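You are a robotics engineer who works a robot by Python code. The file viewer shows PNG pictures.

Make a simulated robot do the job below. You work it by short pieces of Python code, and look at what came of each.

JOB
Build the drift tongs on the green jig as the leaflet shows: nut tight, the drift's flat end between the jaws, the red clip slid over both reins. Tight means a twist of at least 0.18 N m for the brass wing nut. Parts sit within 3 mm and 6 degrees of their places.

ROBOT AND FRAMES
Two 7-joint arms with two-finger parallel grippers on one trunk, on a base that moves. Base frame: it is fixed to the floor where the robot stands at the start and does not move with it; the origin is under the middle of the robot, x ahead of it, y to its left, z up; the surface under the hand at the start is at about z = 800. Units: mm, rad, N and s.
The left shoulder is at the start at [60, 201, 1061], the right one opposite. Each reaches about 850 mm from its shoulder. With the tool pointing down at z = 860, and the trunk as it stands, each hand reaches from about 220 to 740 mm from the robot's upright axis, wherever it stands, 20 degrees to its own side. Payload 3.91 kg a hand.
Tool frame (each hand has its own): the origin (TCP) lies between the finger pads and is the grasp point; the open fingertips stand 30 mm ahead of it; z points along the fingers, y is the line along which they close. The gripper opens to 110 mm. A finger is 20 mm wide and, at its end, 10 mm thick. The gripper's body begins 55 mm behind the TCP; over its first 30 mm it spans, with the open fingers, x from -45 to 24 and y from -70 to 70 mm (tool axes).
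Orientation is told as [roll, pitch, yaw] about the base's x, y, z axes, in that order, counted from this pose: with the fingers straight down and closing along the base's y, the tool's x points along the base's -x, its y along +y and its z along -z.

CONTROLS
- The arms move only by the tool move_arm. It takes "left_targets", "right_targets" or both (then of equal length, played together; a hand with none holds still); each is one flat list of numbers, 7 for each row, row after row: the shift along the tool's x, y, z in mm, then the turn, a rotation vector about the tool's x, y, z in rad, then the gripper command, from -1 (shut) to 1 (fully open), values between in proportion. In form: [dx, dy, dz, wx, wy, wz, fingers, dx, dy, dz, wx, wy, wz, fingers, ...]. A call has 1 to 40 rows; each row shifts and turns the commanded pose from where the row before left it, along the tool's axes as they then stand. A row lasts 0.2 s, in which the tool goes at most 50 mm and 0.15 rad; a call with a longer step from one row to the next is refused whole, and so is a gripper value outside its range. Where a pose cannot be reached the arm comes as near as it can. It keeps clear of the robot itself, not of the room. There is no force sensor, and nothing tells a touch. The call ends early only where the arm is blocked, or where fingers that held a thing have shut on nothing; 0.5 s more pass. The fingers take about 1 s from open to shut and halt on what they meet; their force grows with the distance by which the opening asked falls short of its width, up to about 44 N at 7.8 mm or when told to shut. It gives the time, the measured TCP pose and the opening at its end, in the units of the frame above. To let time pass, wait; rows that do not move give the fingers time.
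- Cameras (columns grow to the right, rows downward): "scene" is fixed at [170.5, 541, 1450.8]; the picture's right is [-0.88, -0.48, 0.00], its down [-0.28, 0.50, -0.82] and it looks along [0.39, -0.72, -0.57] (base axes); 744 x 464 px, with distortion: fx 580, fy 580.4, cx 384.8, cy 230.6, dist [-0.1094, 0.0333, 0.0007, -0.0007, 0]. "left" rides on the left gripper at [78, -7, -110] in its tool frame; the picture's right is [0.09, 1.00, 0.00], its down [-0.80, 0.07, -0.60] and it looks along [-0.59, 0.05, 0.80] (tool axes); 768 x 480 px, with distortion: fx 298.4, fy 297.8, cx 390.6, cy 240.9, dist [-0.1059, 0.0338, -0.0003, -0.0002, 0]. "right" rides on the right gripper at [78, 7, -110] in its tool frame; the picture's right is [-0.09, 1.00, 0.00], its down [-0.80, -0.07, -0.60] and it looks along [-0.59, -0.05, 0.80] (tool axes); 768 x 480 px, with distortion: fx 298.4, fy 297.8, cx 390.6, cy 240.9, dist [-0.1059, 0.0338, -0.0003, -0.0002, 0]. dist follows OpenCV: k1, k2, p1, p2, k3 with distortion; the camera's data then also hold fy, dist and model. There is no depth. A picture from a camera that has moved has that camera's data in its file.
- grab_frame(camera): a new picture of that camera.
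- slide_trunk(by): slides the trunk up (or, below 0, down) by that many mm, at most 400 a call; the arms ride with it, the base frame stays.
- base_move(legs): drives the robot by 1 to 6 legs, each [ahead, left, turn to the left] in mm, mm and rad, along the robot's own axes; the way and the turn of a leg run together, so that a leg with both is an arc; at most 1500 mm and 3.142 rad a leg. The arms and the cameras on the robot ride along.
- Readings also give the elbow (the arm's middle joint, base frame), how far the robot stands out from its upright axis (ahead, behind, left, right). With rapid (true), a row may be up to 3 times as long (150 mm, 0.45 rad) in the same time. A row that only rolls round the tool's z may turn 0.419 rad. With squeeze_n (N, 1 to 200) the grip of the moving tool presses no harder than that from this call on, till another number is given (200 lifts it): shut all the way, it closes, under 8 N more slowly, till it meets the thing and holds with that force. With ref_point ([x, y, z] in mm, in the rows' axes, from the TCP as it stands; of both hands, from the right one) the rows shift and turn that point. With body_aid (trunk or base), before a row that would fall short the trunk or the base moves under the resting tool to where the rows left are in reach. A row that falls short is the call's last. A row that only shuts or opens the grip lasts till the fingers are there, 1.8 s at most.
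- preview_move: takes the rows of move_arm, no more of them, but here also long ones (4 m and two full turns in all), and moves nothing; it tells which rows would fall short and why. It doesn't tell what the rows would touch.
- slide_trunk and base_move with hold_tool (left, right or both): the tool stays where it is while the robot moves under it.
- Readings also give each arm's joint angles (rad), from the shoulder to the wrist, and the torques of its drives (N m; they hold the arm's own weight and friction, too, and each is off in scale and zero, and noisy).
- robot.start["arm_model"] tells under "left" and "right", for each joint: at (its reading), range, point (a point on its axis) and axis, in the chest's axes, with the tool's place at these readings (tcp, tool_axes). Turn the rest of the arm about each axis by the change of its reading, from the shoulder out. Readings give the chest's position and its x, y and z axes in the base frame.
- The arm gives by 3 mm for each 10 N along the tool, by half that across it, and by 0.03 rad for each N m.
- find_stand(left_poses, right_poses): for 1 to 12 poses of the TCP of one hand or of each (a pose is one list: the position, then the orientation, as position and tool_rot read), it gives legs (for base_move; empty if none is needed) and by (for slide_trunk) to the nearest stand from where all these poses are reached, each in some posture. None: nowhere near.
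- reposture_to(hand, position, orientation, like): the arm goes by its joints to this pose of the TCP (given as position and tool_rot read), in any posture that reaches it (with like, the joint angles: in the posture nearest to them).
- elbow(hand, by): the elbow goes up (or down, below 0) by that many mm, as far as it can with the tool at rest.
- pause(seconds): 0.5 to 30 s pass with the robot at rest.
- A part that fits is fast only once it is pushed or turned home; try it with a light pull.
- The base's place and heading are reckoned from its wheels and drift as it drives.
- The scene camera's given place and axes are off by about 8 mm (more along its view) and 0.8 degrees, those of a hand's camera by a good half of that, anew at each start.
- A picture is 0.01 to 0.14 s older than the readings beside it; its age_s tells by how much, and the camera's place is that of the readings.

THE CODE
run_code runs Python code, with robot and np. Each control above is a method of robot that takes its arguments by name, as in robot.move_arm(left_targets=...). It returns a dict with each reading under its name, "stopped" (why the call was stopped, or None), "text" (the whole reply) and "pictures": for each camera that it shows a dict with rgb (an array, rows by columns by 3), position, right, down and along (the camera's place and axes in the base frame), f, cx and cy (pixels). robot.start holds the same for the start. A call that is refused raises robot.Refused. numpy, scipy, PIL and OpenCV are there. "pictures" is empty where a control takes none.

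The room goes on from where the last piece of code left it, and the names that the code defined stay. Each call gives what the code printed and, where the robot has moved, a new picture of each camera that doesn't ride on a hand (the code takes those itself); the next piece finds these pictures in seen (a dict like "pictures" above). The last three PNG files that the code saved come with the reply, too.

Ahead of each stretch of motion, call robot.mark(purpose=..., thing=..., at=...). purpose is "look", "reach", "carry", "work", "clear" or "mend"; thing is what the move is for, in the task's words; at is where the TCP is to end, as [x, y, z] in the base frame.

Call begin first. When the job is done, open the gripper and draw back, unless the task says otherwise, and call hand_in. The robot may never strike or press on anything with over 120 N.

Request:
begin()

```text
The code runs in /workdir/runs/start0.
time: 0.0
left_position: [444.2, 33.6, 1091.7]
left_tool_rot: [-0.001, 0.004, 0.001]
left_opening: 110.0
left_joint angles: [-0.618, 0.518, -0.087, 1.482, -0.264, 1.335, 0.625]
left_joint torques: [-4.42, -10.52, 0.88, -5.29, -0.02, -0.07, 0.12]
left_elbow: [198.5, 212.0, 1370.7]
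right_position: [387.2, -394.3, 1100.6]
right_tool_rot: [0.001, 0.002, -0.001]
right_opening: 109.9
right_joint angles: [0.431, 0.089, 0.155, 1.611, -0.358, 1.356, -0.215]
right_joint torques: [-2.57, -9.85, 2.14, -5.66, 0.01, -0.07, 0.08]
right_elbow: [88.1, -328.4, 1374.3]
trunk travel left (down, up): [-505.0, 85.0]
robot x, y, heading: [1.3, 2.2, -0.005]
stands out: [497.0, 287.0, 297.0, 465.0]
chest position: [1.3, -1.4, 1060.8]
chest axes: [[1.0, 0.0, -0.0015], [0.0, 1.0, 0.0008], [0.0015, -0.0008, 1.0]]
at 0 s; pictures: scene
```

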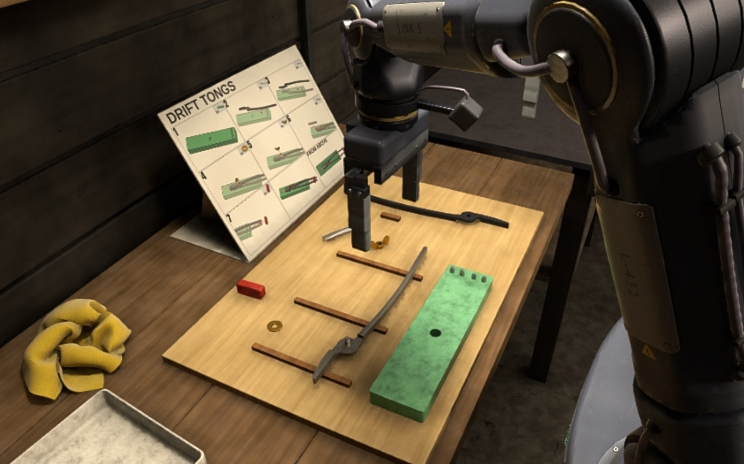

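```python
from PIL import Image
import cv2
print(robot.start.keys())
def save(p,name,scale=1,box=None):
    im=Image.fromarray(p['rgb'] if isinstance(p,dict) else p)
    if box: im=im.crop(box)
    if scale!=1: im=im.resize((int(im.width*scale),int(im.height*scale)),Image.LANCZOS)
    im.save(name)
P={}
for c in ['scene','left','right']:
    r=robot.grab_frame(camera=c)
    P[c]=r['pictures'][c]
    print({k:v for k,v in P[c].items() if k!='rgb'})
print(r.keys())
save(P['scene'],'s.png',2);save(P['left'],'l.png',2);save(P['right'],'r.png',2)
print(robot.start['arm_model'])
```

```text
dict_keys(['stopped', 'text', 'time', 'left_position', 'left_tool_rot', 'left_opening', 'left_joint angles', 'left_joint torques', 'left_elbow', 'right_position', 'right_tool_rot', 'right_opening', 'right_joint angles', 'right_joint torques', 'right_elbow', 'trunk travel left (down, up)', 'robot x, y, heading', 'stands out', 'chest position', 'chest axes', 'pictures', 'arm_model'])
{'position': array([ 170.5,  541. , 1450.8]), 'right': array([-0.8768, -0.4809,  0.    ]), 'down': array([-0.275 ,  0.5013, -0.8204]), 'along': array([ 0.3946, -0.7193, -0.5718]), 'f': 580.0, 'cx': 384.8, 'cy': 230.6, 'fy': 580.4, 'dist': array([-0.1094,  0.0333,  0.0007, -0.0007,  0.    ]), 'model': 'radial', 'age_s': 0.04}
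{'position': array([ 366.1,   26.5, 1201.5]), 'right': array([-8.630e-02,  9.963e-01,  2.000e-04]), 'down': array([0.8011, 0.0692, 0.5946]), 'along': array([ 0.5924,  0.0515, -0.804 ]), 'f': 298.4, 'cx': 390.6, 'cy': 240.9, 'fy': 297.8, 'dist': array([-0.1059,  0.0338, -0.0003, -0.0002,  0.    ]), 'model': 'radial', 'age_s': 0.035}
{'position': array([ 309.5, -387.2, 1209.9]), 'right': array([0.0893, 0.996 , 0.0018]), 'down': array([ 0.802 , -0.0729,  0.5928]), 'along': array([ 0.5906, -0.0515, -0.8053]), 'f': 298.4, 'cx': 390.6, 'cy': 240.9, 'fy': 297.8, 'dist': array([-0.1059,  0.0338, -0.0003, -0.0002,  0.    ]), 'model': 'radial', 'age_s': 0.04}
dict_keys(['stopped', 'text', 'taken', 'pictures'])
{'left': {'at': [-0.6175, 0.51784, -0.08709, 1.48109, -0.26354, 1.3357, 0.6243], 'range': [[-2.25147, 2.25147], [-1.46608, 2.05949], [-2.56563, 2.56563], [0.03491, 2.6529], [-2.86234, 2.86234], [-2.00713, 2.00713], [-3.00197, 3.00197]], 'point': [[58.6, 147.0, -151.0], [58.4, 202.3, 0.2], [99.1, 205.3, 92.9], [194.3, 212.2, 309.5], [273.1, 155.5, 286.4], [440.6, 34.8, 237.5], [440.8, 34.8, 167.5]], 'axis': [[-0.0014, 0.3437, 0.9391], [0.5794, 0.7657, -0.2793], [-0.4022, -0.0295, -0.9151], [0.5156, 0.8186, -0.253], [-0.7896, 0.5686, 0.2308], [0.5845, 0.8114, 0.0005], [-0.0021, 0.0009, 1.0]], 'slides': [False, False, False, False, False, False, False], 'tcp': [441.1, 34.6, 32.5], 'tool_axes': [[-1.0, 0.0, -0.0021], [0.0, 1.0, -0.0009], [0.0021, -0.0009, -1.0]]}, 'right': {'at': [0.43145, 0.08936, 0.15621, 1.61076, -0.35814, 1.35664, -0.21502], 'range': [[-2.25147, 2.25147], [-1.46608, 2.05949], [-2.56563, 2.56563], [0.03491, 2.6529], [-2.86234, 2.86234], [-2.00713, 2.00713], [-3.00197, 3.00197]], 'point': [[58.6, -145.5, -150.8], [58.4, -200.6, 0.5], [66.4, -238.7, 94.1], [85.3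, -327.6, 312.5], [180.6, -348.4, 291.5], [383.3, -392.6, 246.9], [383.4, -392.7, 176.9]], 'axis': [[0.0014, 0.3421, -0.9397], [0.4177, 0.8536, 0.3114], [0.0796, -0.3758, 0.9233], [0.2718, 0.8993, 0.3426], [0.9551, -0.2085, -0.2105], [0.2133, 0.977, -0.0001], [0.0021, -0.0006, -1.0]], 'slides': [False, False, False, False, False, False, False], 'tcp': [383.7, -392.8, 41.9], 'tool_axes': [[-1.0, -0.0001, -0.0021], [-0.0001, 1.0, -0.0006], [0.0021, -0.0006, -1.0]]}}
at 0 s; pictures: s.png, l.png, r.png
```

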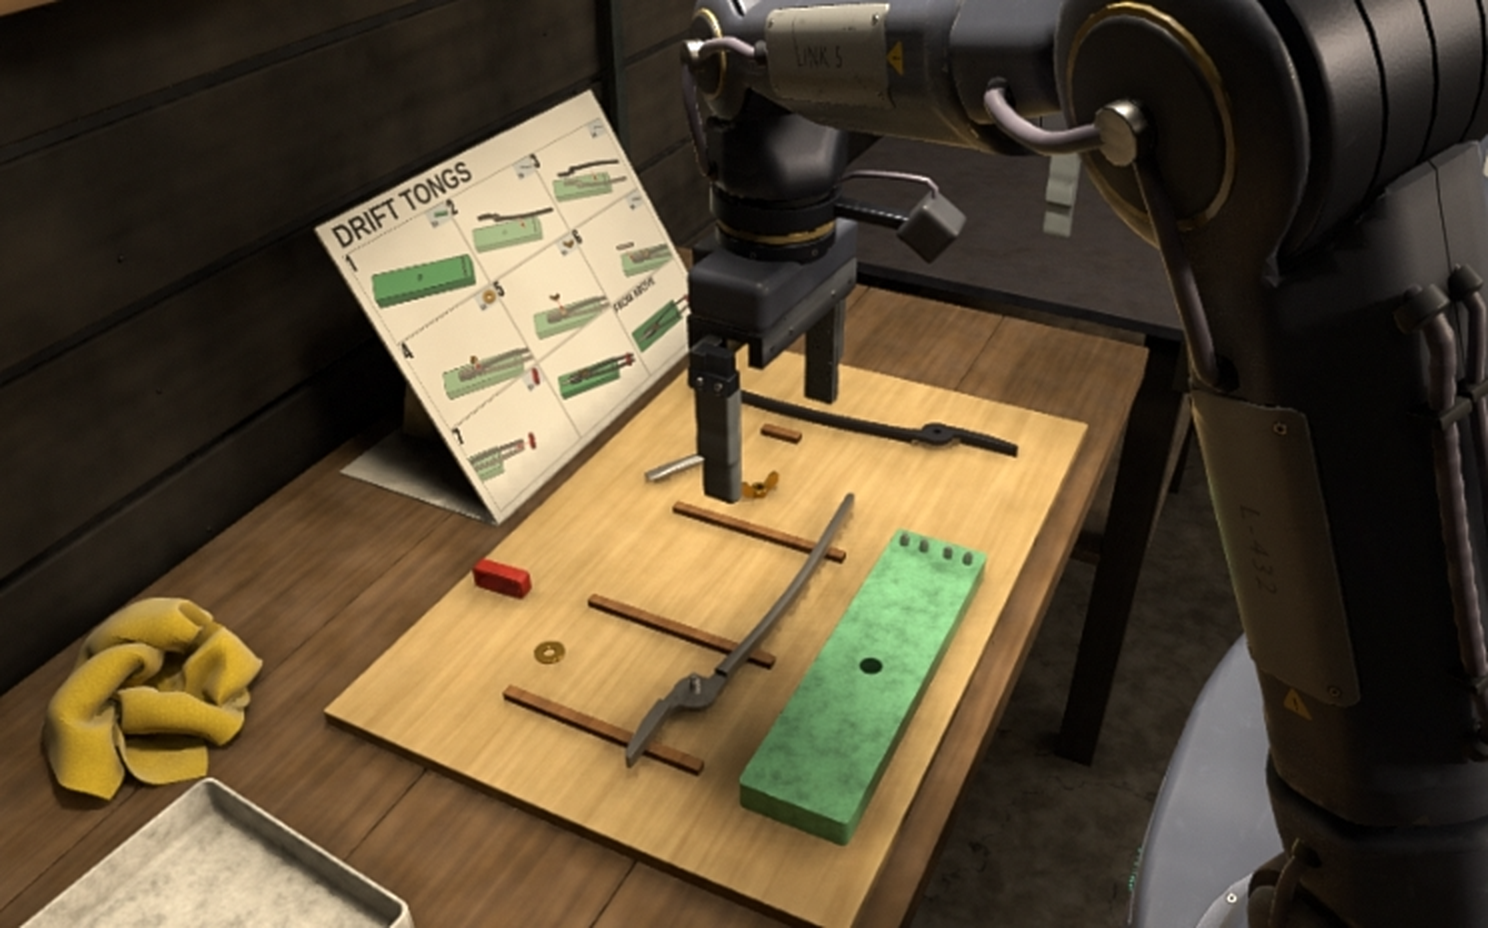

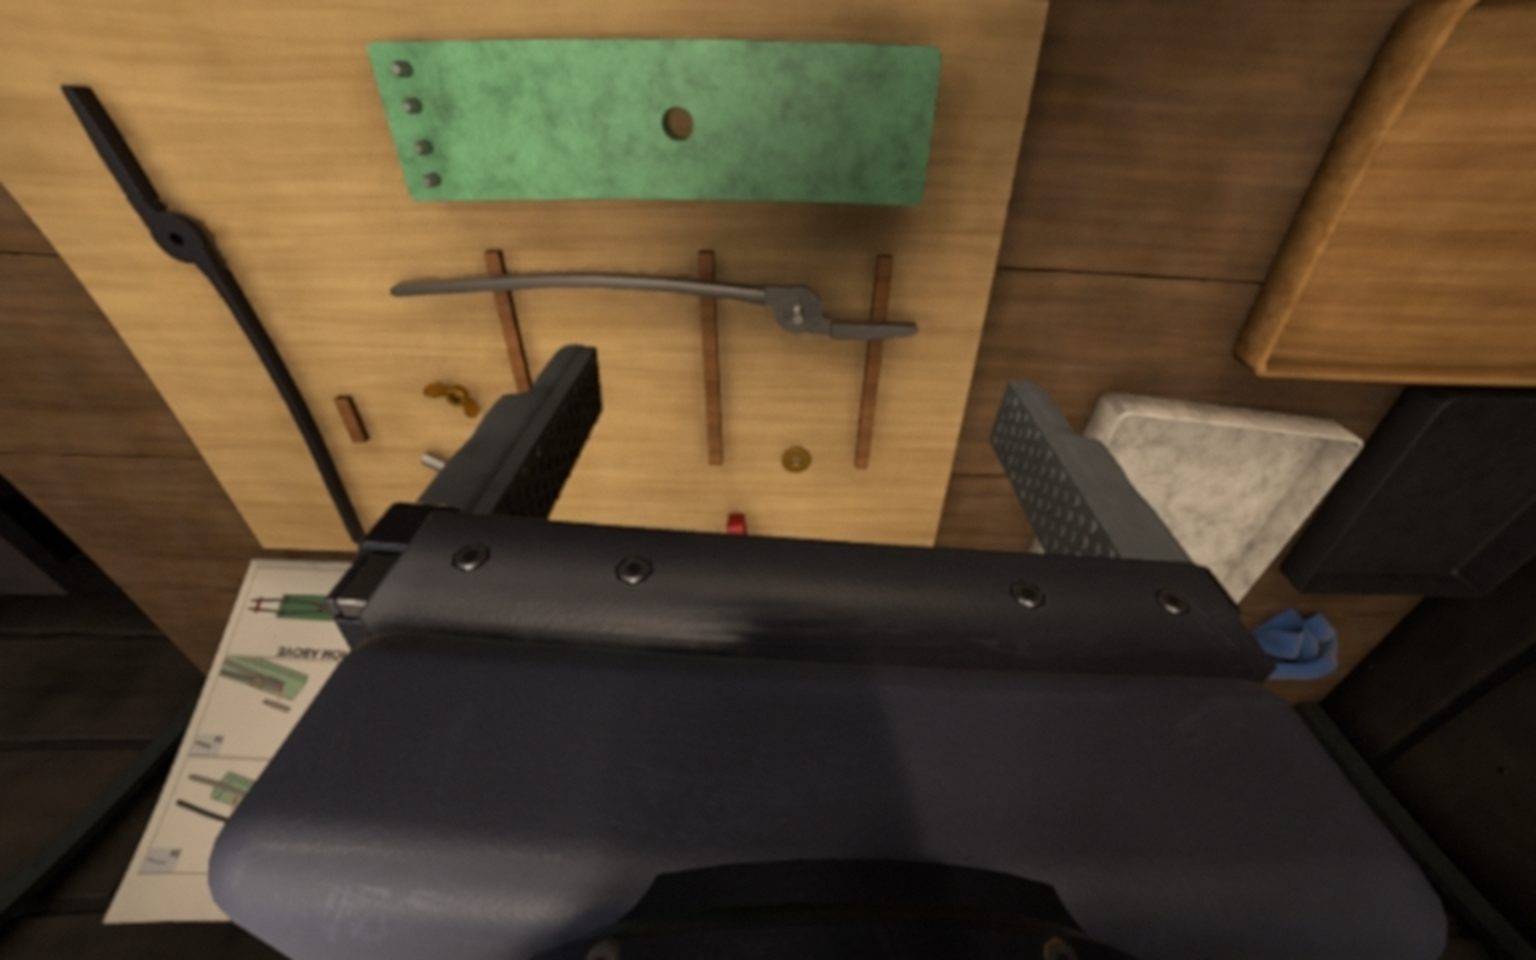

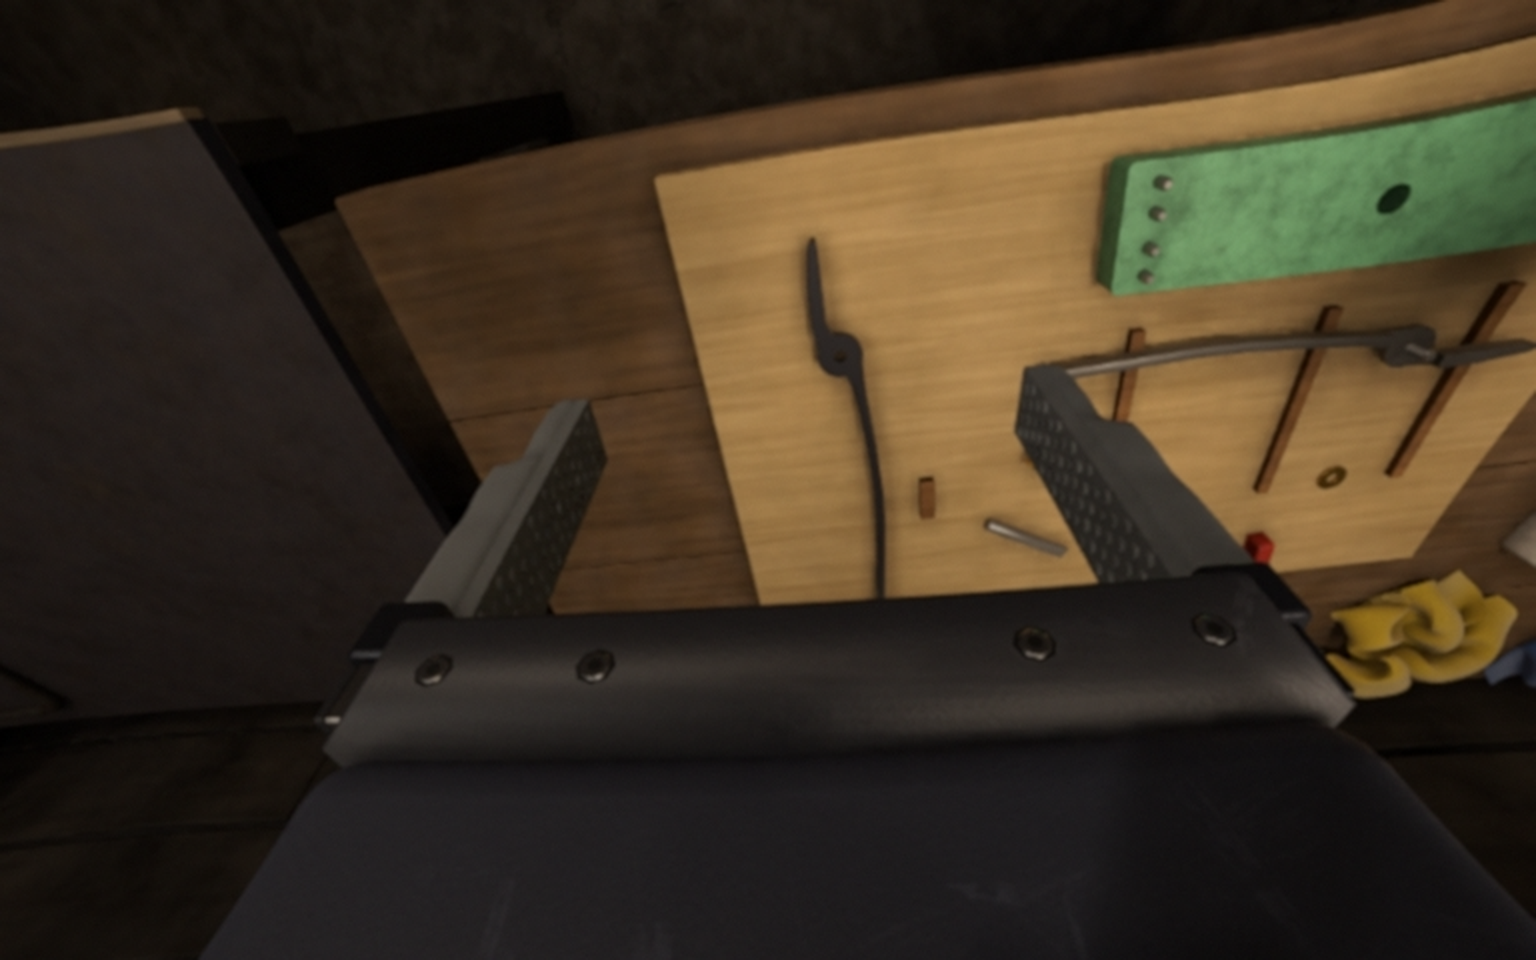

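```python
def avg(c,n=6):
    ps=[robot.grab_frame(camera=c)['pictures'][c] for i in range(n)]
    p=dict(ps[-1]); p['rgb']=np.clip(np.mean([q['rgb'].astype(float) for q in ps],0)+.5,0,255).astype(np.uint8)
    return p
P0={c:avg(c,10) for c in ['scene','left','right']}
src=np.float32([[316,229],[592,90],[760,290],[497,523]])/2
src=np.float32([[316,229],[592,90],[722,335],[497,523]])/2
H=cv2.getPerspectiveTransform(src,np.float32([[0,0],[1500,0],[1500,1200],[0,1200]]))
save(cv2.warpPerspective(P0['scene']['rgb'],H,(1500,1200),flags=cv2.INTER_LANCZOS4),'a.png')
save(P0['scene'],'b.png',6,(150,40,370,270))
```

```text
at 0 s; pictures: a.png, b.png
```

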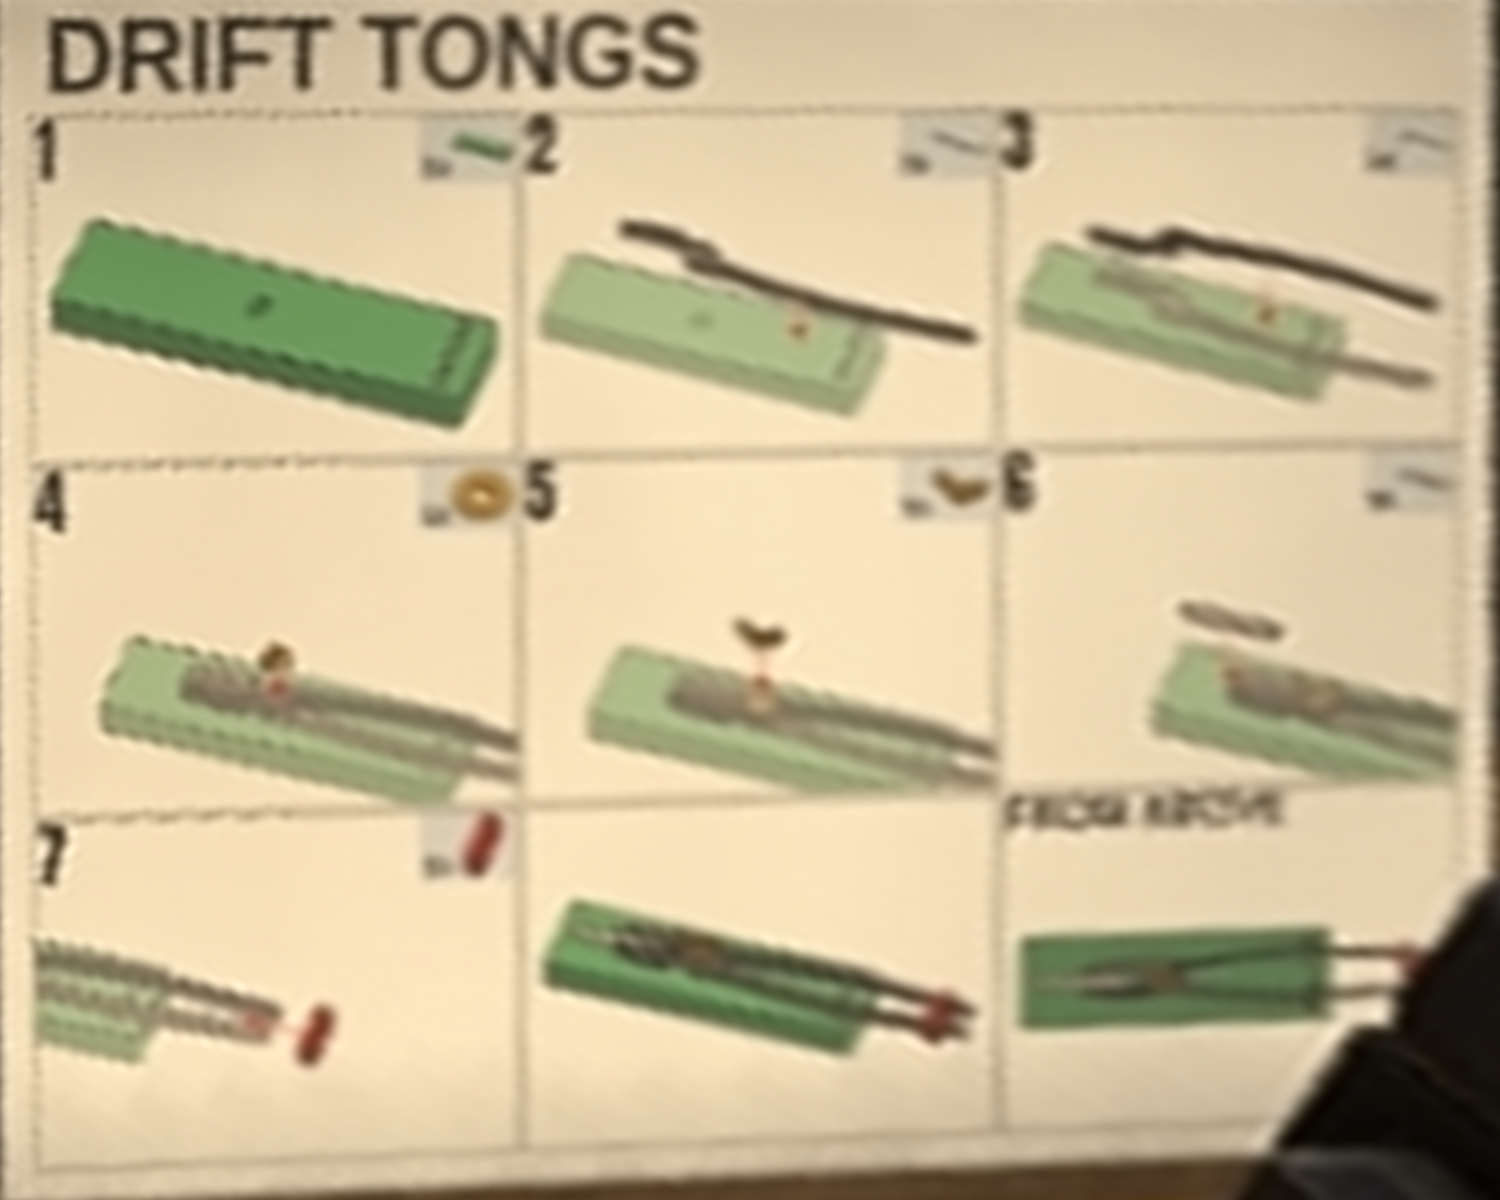

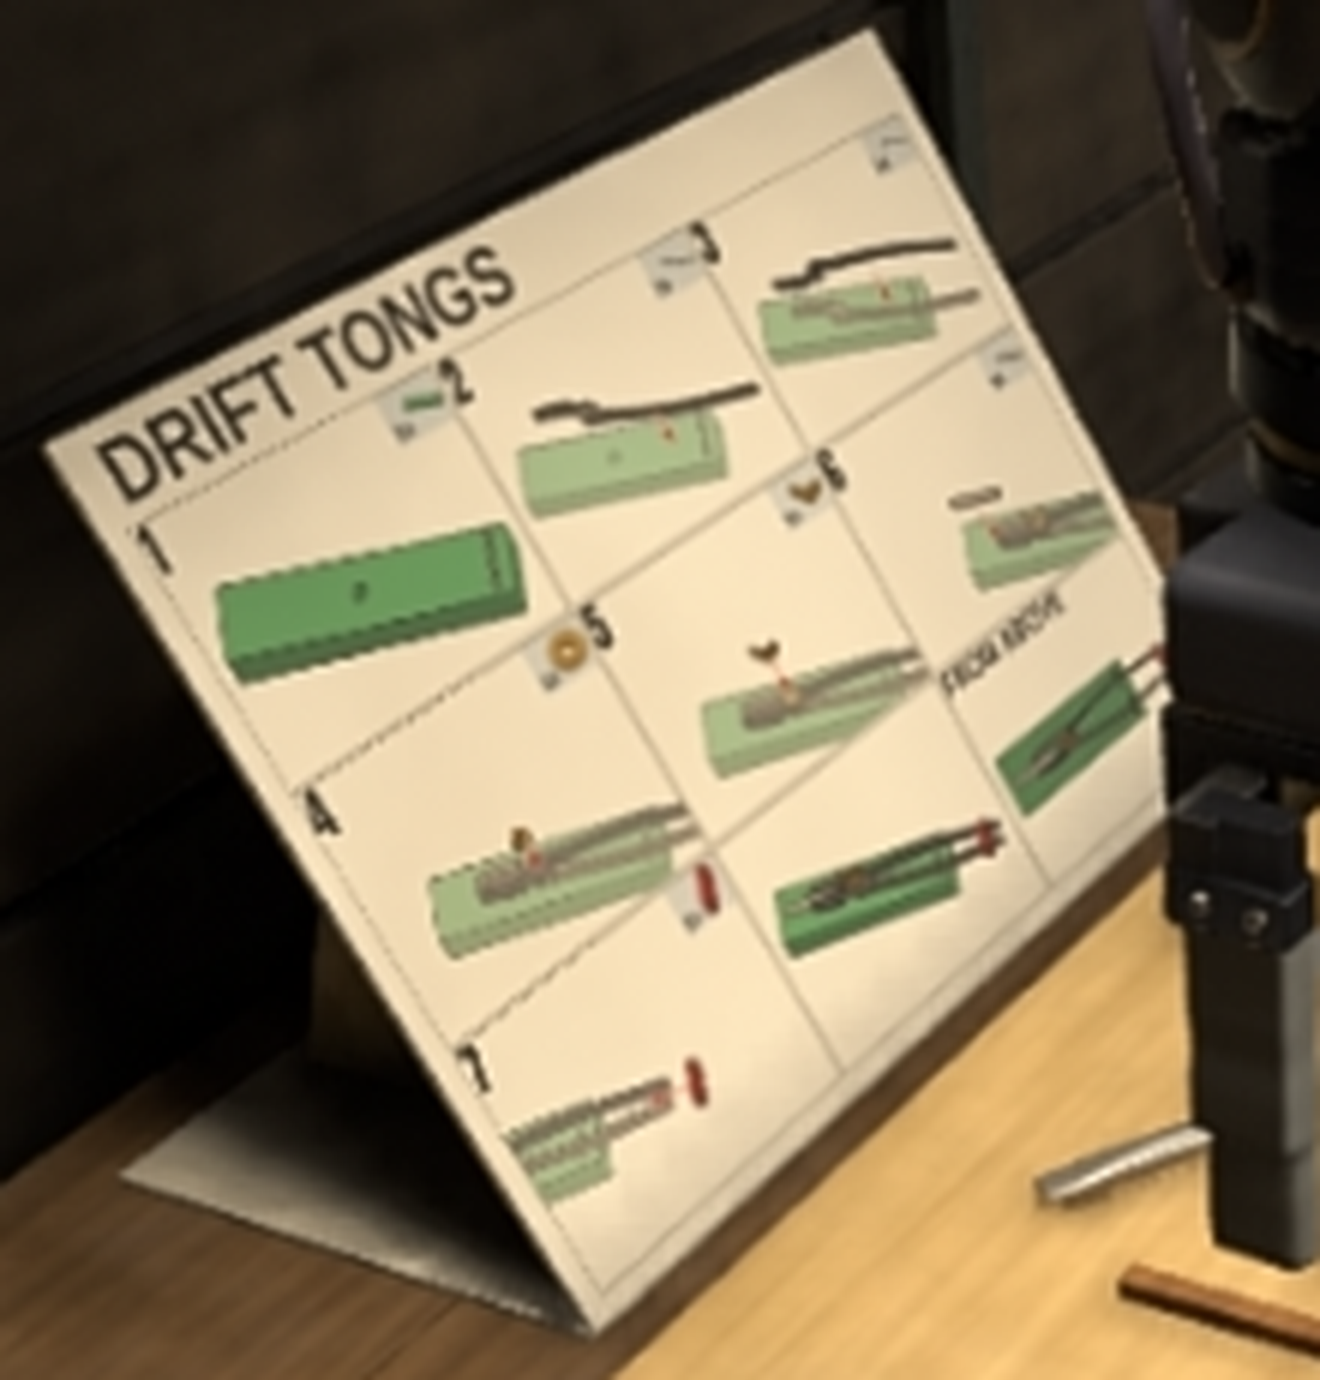

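```python
from scipy.spatial.transform import Rotation as Rot
from scipy.optimize import least_squares
np.set_printoptions(precision=2,suppress=True,linewidth=160)
def KD(p): return np.array([[p['f'],0,p['cx']],[0,p['fy'],p['cy']],[0,0,1.]]),np.array(p['dist'],float)
def Rc(p): return np.array([p['right'],p['down'],p['along']],float).T
def ray(p,uv):
    K,D=KD(p)
    n=cv2.undistortPointsIter(np.array(uv,float).reshape(-1,1,2),K,D,None,None,(3,50,1e-9)).reshape(-1,2)
    d=np.c_[n,np.ones(len(n))]@Rc(p).T
    return d/np.linalg.norm(d,axis=1)[:,None]
def onz(p,uv,z):
    d=ray(p,uv); o=np.array(p['position'])
    X=o+d*((z-o[2])/d[:,2])[:,None]
    return X[0] if np.ndim(uv)==1 else X
def proj(p,X):
    X=np.array(X,float); Y=(X.reshape(-1,3)-p['position'])@Rc(p)
    x=Y[:,0]/Y[:,2]; y=Y[:,1]/Y[:,2]; k1,k2,p1,p2,k3=p['dist']; r2=x*x+y*y
    g=1+k1*r2+k2*r2*r2
    u=(x*g+2*p1*x*y+p2*(r2+2*x*x))*p['f']+p['cx']; v=(y*g+p1*(r2+2*y*y)+2*p2*x*y)*p['fy']+p['cy']
    u[Y[:,2]<=0]=-1e4
    o=np.c_[u,v]
    return o[0] if X.ndim==1 else o
def tri(obs):
    A=np.zeros((3,3));b=np.zeros(3)
    for p,uv in obs:
        d=ray(p,uv)[0];M=np.eye(3)-np.outer(d,d);A+=M;b+=M@p['position']
    X=np.linalg.solve(A,b)
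    return X,[np.round(proj(p,X)-uv,1) for p,uv in obs]
from PIL import ImageDraw
def zoom(p,box,s,name=None,step=10,marks=None,gamma=1):
    rgb=p['rgb']
    if gamma!=1: rgb=(255*(rgb/255.)**gamma).astype(np.uint8)
    im=Image.fromarray(rgb).crop(box); im=im.resize((im.width*s,im.height*s),Image.BICUBIC)
    d=ImageDraw.Draw(im)
    for u in range(-(-box[0]//step)*step,box[2],step):
        x=(u-box[0]+.5)*s; d.line([(x,0),(x,8)],fill='cyan'); d.text((x+2,8),str(u),fill='cyan')
        for v in range(-(-box[1]//step)*step,box[3],step):
            y=(v-box[1]+.5)*s; d.rectangle([x-.5,y-.5,x+.5,y+.5],fill='cyan')
    for v in range(-(-box[1]//step)*step,box[3],step):
        y=(v-box[1]+.5)*s; d.line([(0,y),(8,y)],fill='cyan'); d.text((10,y-4),str(v),fill='cyan')
    if marks is not None:
        for u,v in np.reshape(marks,(-1,2)):
            x=(u-box[0]+.5)*s;y=(v-box[1]+.5)*s; d.ellipse([x-1.5,y-1.5,x+1.5,y+1.5],fill='magenta')
    if name: im.save(name)
    return im
zoom(P0['scene'],(220,180,540,430),5,'a.png',20)
zoom(P0['left'],(20,10,490,290),3,'b.png',20)
zoom(P0['right'],(380,40,768,310),4,'c.png',20)
```

```text
at 0 s; pictures: a.png, b.png, c.png
```

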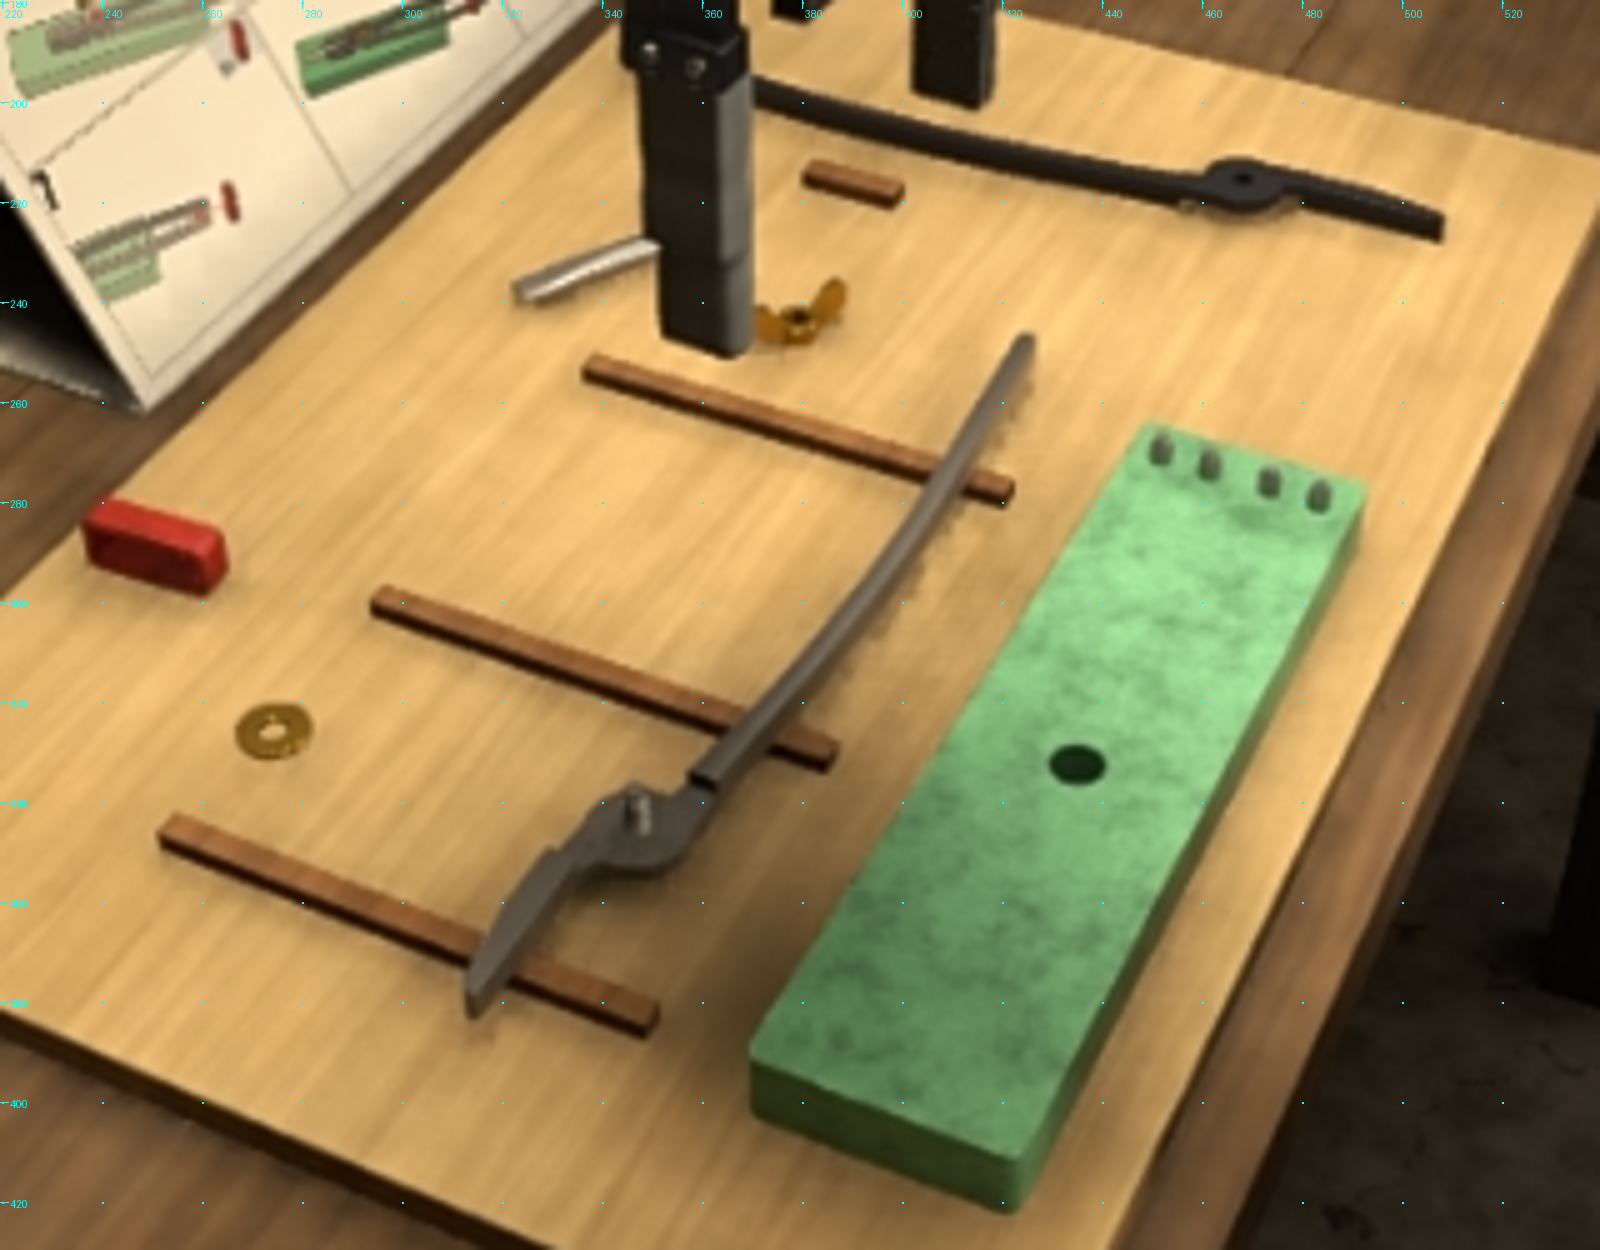

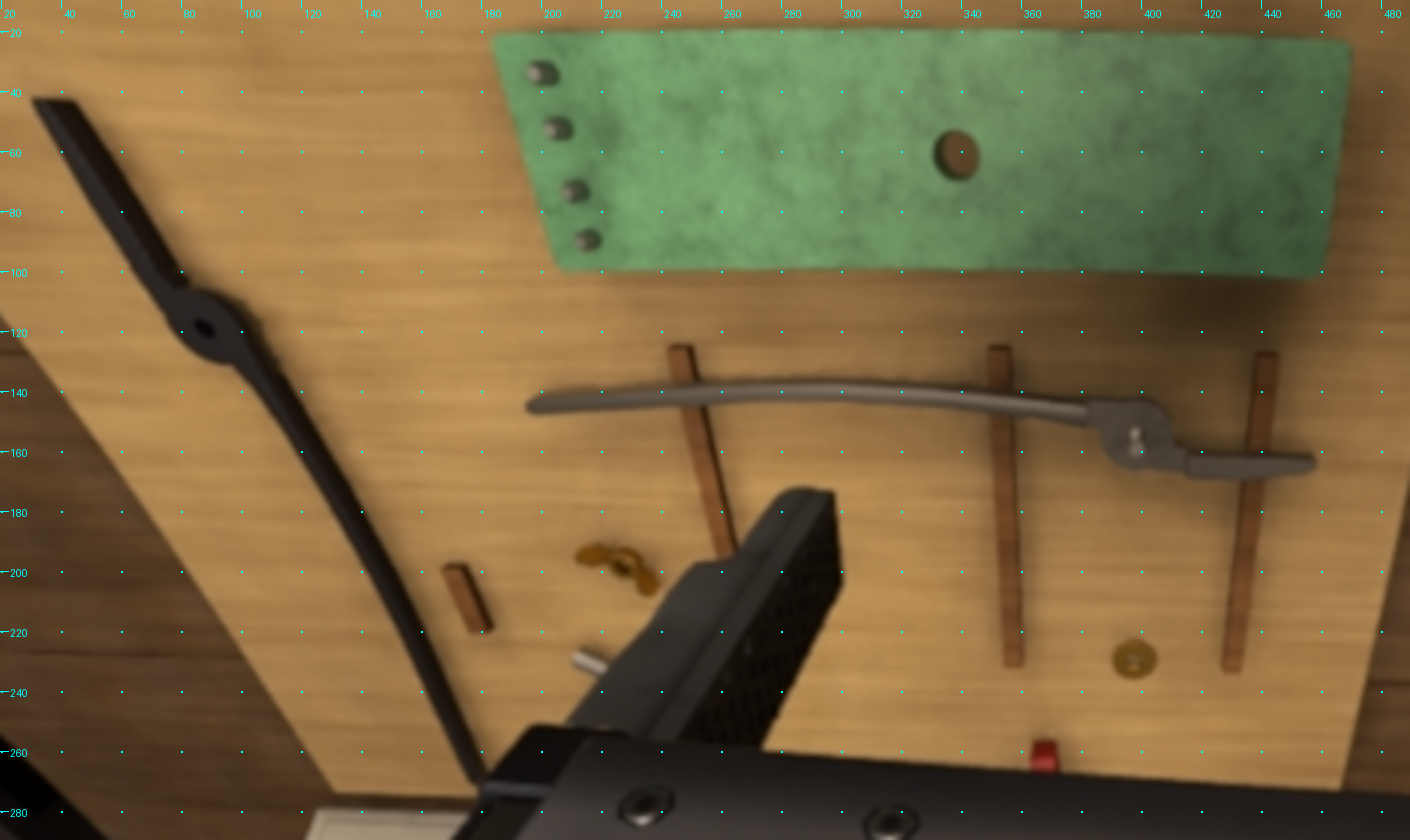

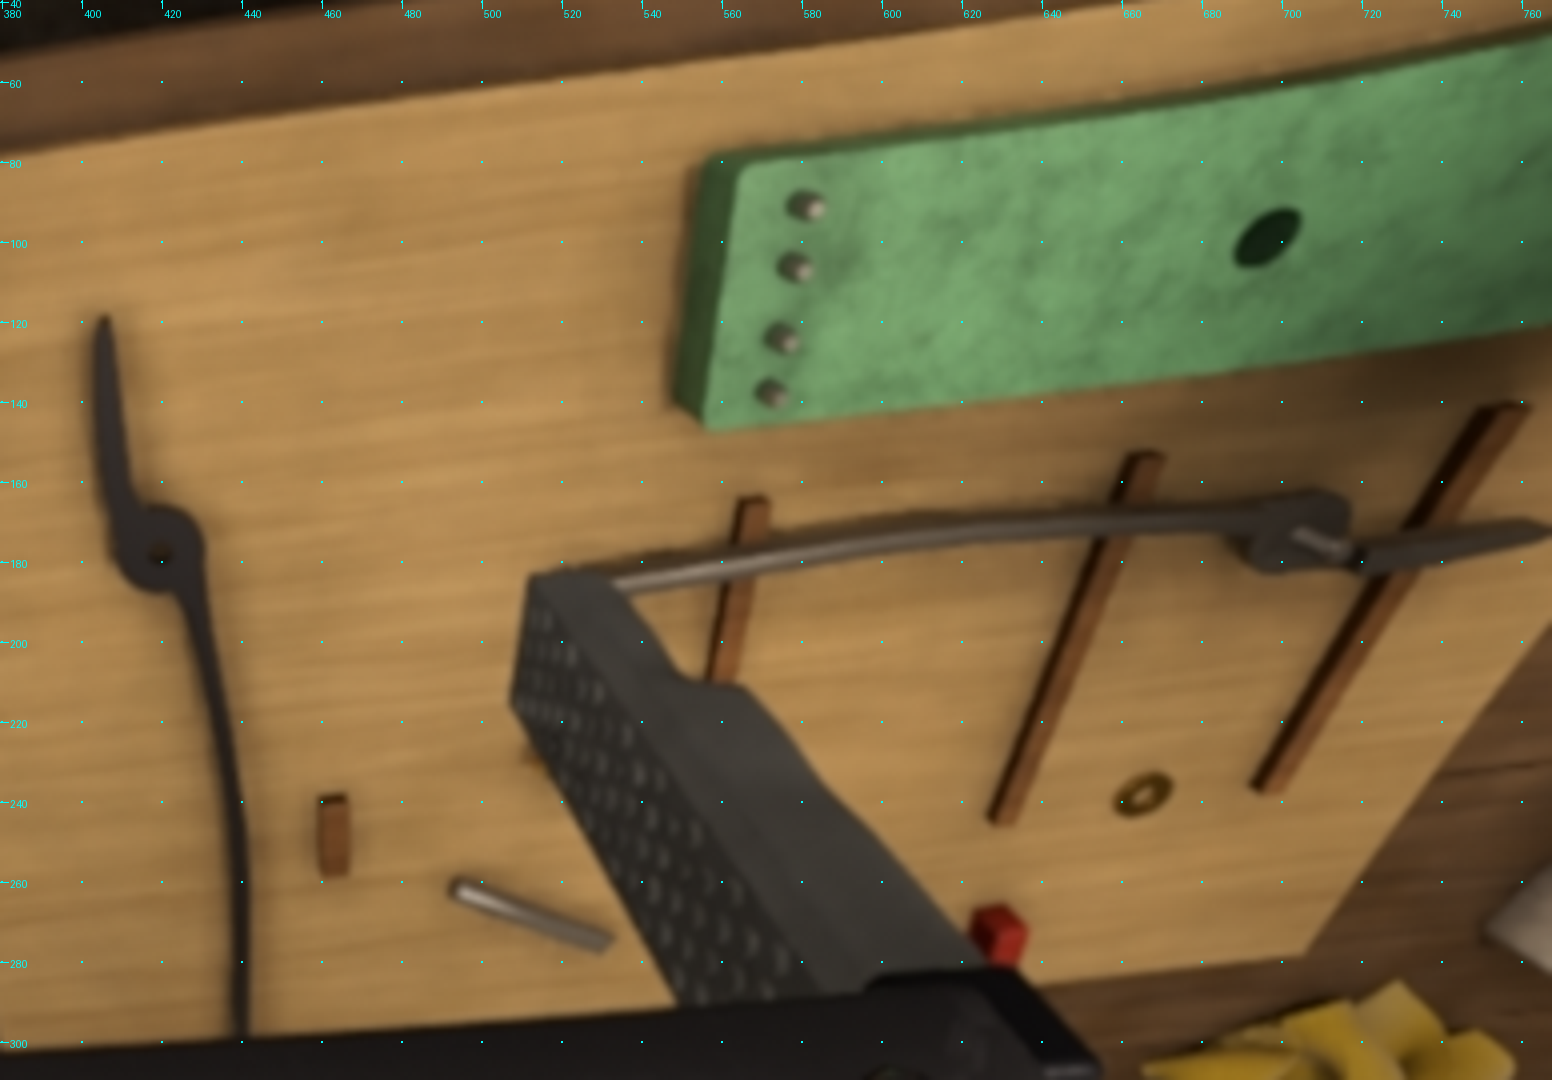

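```python
PIC={}  # name -> (cam, picture)
for c in P0: PIC[c+'0']=(c,P0[c])
OBS=[]
def addz(pic,box,s,d,sig=0.7):
    for k,(x,y) in d.items(): OBS.append((pic,k,np.array([box[0]+x/s-.5,box[1]+y/s-.5]),sig))
addz('scene0',(220,180),5,dict(hole=(1077,764),washer=(273,731),bhole=(1243,178),nut=(797,318),p1=(1161,440),p2=(1210,455),p3=(1269,472),p4=(1319,486),stud=(637,792),A=(1149,421),B=(1368,486),C=(747,1052),D=(1015,1162),s1f=(170,822),s1n=(650,1010),s2f=(380,593),s2n=(831,748),s3n=(1008,485),bf=(810,166),bn=(898,187)))
addz('left0',(20,10),3,dict(hole=(956,155),washer=(1134,659),bhole=(204,328),nut=(623,565),p4=(533,72),p3=(549,129),p2=(567,191),p1=(579,240),stud=(1135,447),B=(491,33),A=(558,272),C=(1323,279),D=(1353,41),s1n=(1266,354),s1f=(1231,672),s2n=(999,347),s2f=(1014,667),s3n=(679,347),bn=(453,567),bf=(480,633)))
addz('right0',(380,40),4,dict(hole=(1267,237),washer=(1143,794),bhole=(161,552),p4=(816,208),p3=(804,271),p2=(790,343),p1=(780,397),stud=(1345,549),B=(742,166),A=(705,431),s1n=(1515,407),s1f=(1274,794),s2n=(1149,457),s2f=(1003,825),s3n=(754,501),bn=(333,800),bf=(335,876)))
CAL={c:np.zeros(6) for c in ['scene','left','right']}
def corr(p,c,v=None):
    v=CAL[c] if v is None else v
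    R=Rc(p); U,_,Vt=np.linalg.svd(R); R=U@Vt
    q=dict(p); q['position']=np.array(p['position'])+R@v[:3]
    R2=R@Rot.from_rotvec(v[3:]).as_matrix()
    q['right'],q['down'],q['along']=R2.T
    return q
def C(n): return corr(PIC[n][1],PIC[n][0])
names=sorted(set(o[1] for o in OBS))
for n in names:
    print(n,*tri([(PIC[o[0]][1],o[2]) for o in OBS if o[1]==n]))
zoom(P0['left'],(230,150,590,300),4,'a.png',10,gamma=.6)
zoom(P0['right'],(220,160,580,310),4,'b.png',10,gamma=.6)
```

```text
A [ 447.29 -185.29  843.27] [array([-1.5,  1.4]), array([-3.6,  0.2]), array([ 1.1, -1.2])]
B [ 369.86 -189.83  841.55] [array([-1.3,  1.6]), array([-4.3, -0.8]), array([ 1.1, -0.6])]
C [428.88 111.27 846.03] [array([0.7, 0.3]), array([0.1, 1. ])]
D [352.42 106.64 842.52] [array([1. , 0.1]), array([0.2, 1.4])]
bf [ 637.34 -291.36  823.94] [array([-1.3,  1.9]), array([-4.3,  1.9]), array([ 0.9, -1.5])]
bhole [ 483.2  -360.59  827.01] [array([-1.6,  2.1]), array([-6.4,  0.5]), array([ 0.8, -1.4])]
bn [ 598.86 -293.96  823.14] [array([-1. ,  2.7]), array([-5. ,  2.2]), array([ 1.1, -1.1])]
hole [398.52 -26.71 845.89] [array([-0.1,  0.3]), array([-0.6,  0.6]), array([ 0.7, -0.4])]
nut [ 577.83 -183.42  843.2 ] [array([1. , 0.6]), array([0.2, 1.5])]
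p1 [ 434.56 -168.27  852.07] [array([-0.6,  1.3]), array([-2.7,  1.3]), array([ 1.1, -1.1])]
p2 [ 417.83 -169.09  851.72] [array([-0.9,  1.2]), array([-2.9,  1. ]), array([ 1.1, -1.3])]
p3 [ 397.48 -170.27  851.82] [array([-0.9,  1.1]), array([-2.8,  0.2]), array([ 1. , -0.8])]
p4 [ 380.39 -171.24  851.92] [array([-0.9,  1.1]), array([-2.8, -0.1]), array([ 0.9, -0.6])]
s1f [625.54 109.37 830.79] [array([1. , 0.6]), array([0. , 2.9]), array([-0.2, -1.6])]
s1n [465.01  99.28 830.13] [array([1.8, 0.2]), array([1. , 2.7]), array([-0.7, -0.5])]
s2f [633.15  -3.61 828.52] [array([-0. ,  1.1]), array([-1.6,  2.6]), array([ 0.8, -1.7])]
s2n [472.1  -12.9  828.26] [array([0.4, 1. ]), array([-1.3,  2.3]), array([ 1.2, -1.1])]
s3n [ 481.14 -151.08  825.12] [array([-0.5,  2.1]), array([-3.6,  1.7]), array([ 1.5, -0.9])]
stud [501.12  48.1  851.83] [array([ 1. , -0.1]), array([0.8, 2.2]), array([-0.4, -1. ])]
washer [626.89  59.15 823.5 ] [array([1. , 1.1]), array([-0.5,  2.9]), array([ 0.2, -1.3])]
at 0 s; pictures: a.png, b.png
```

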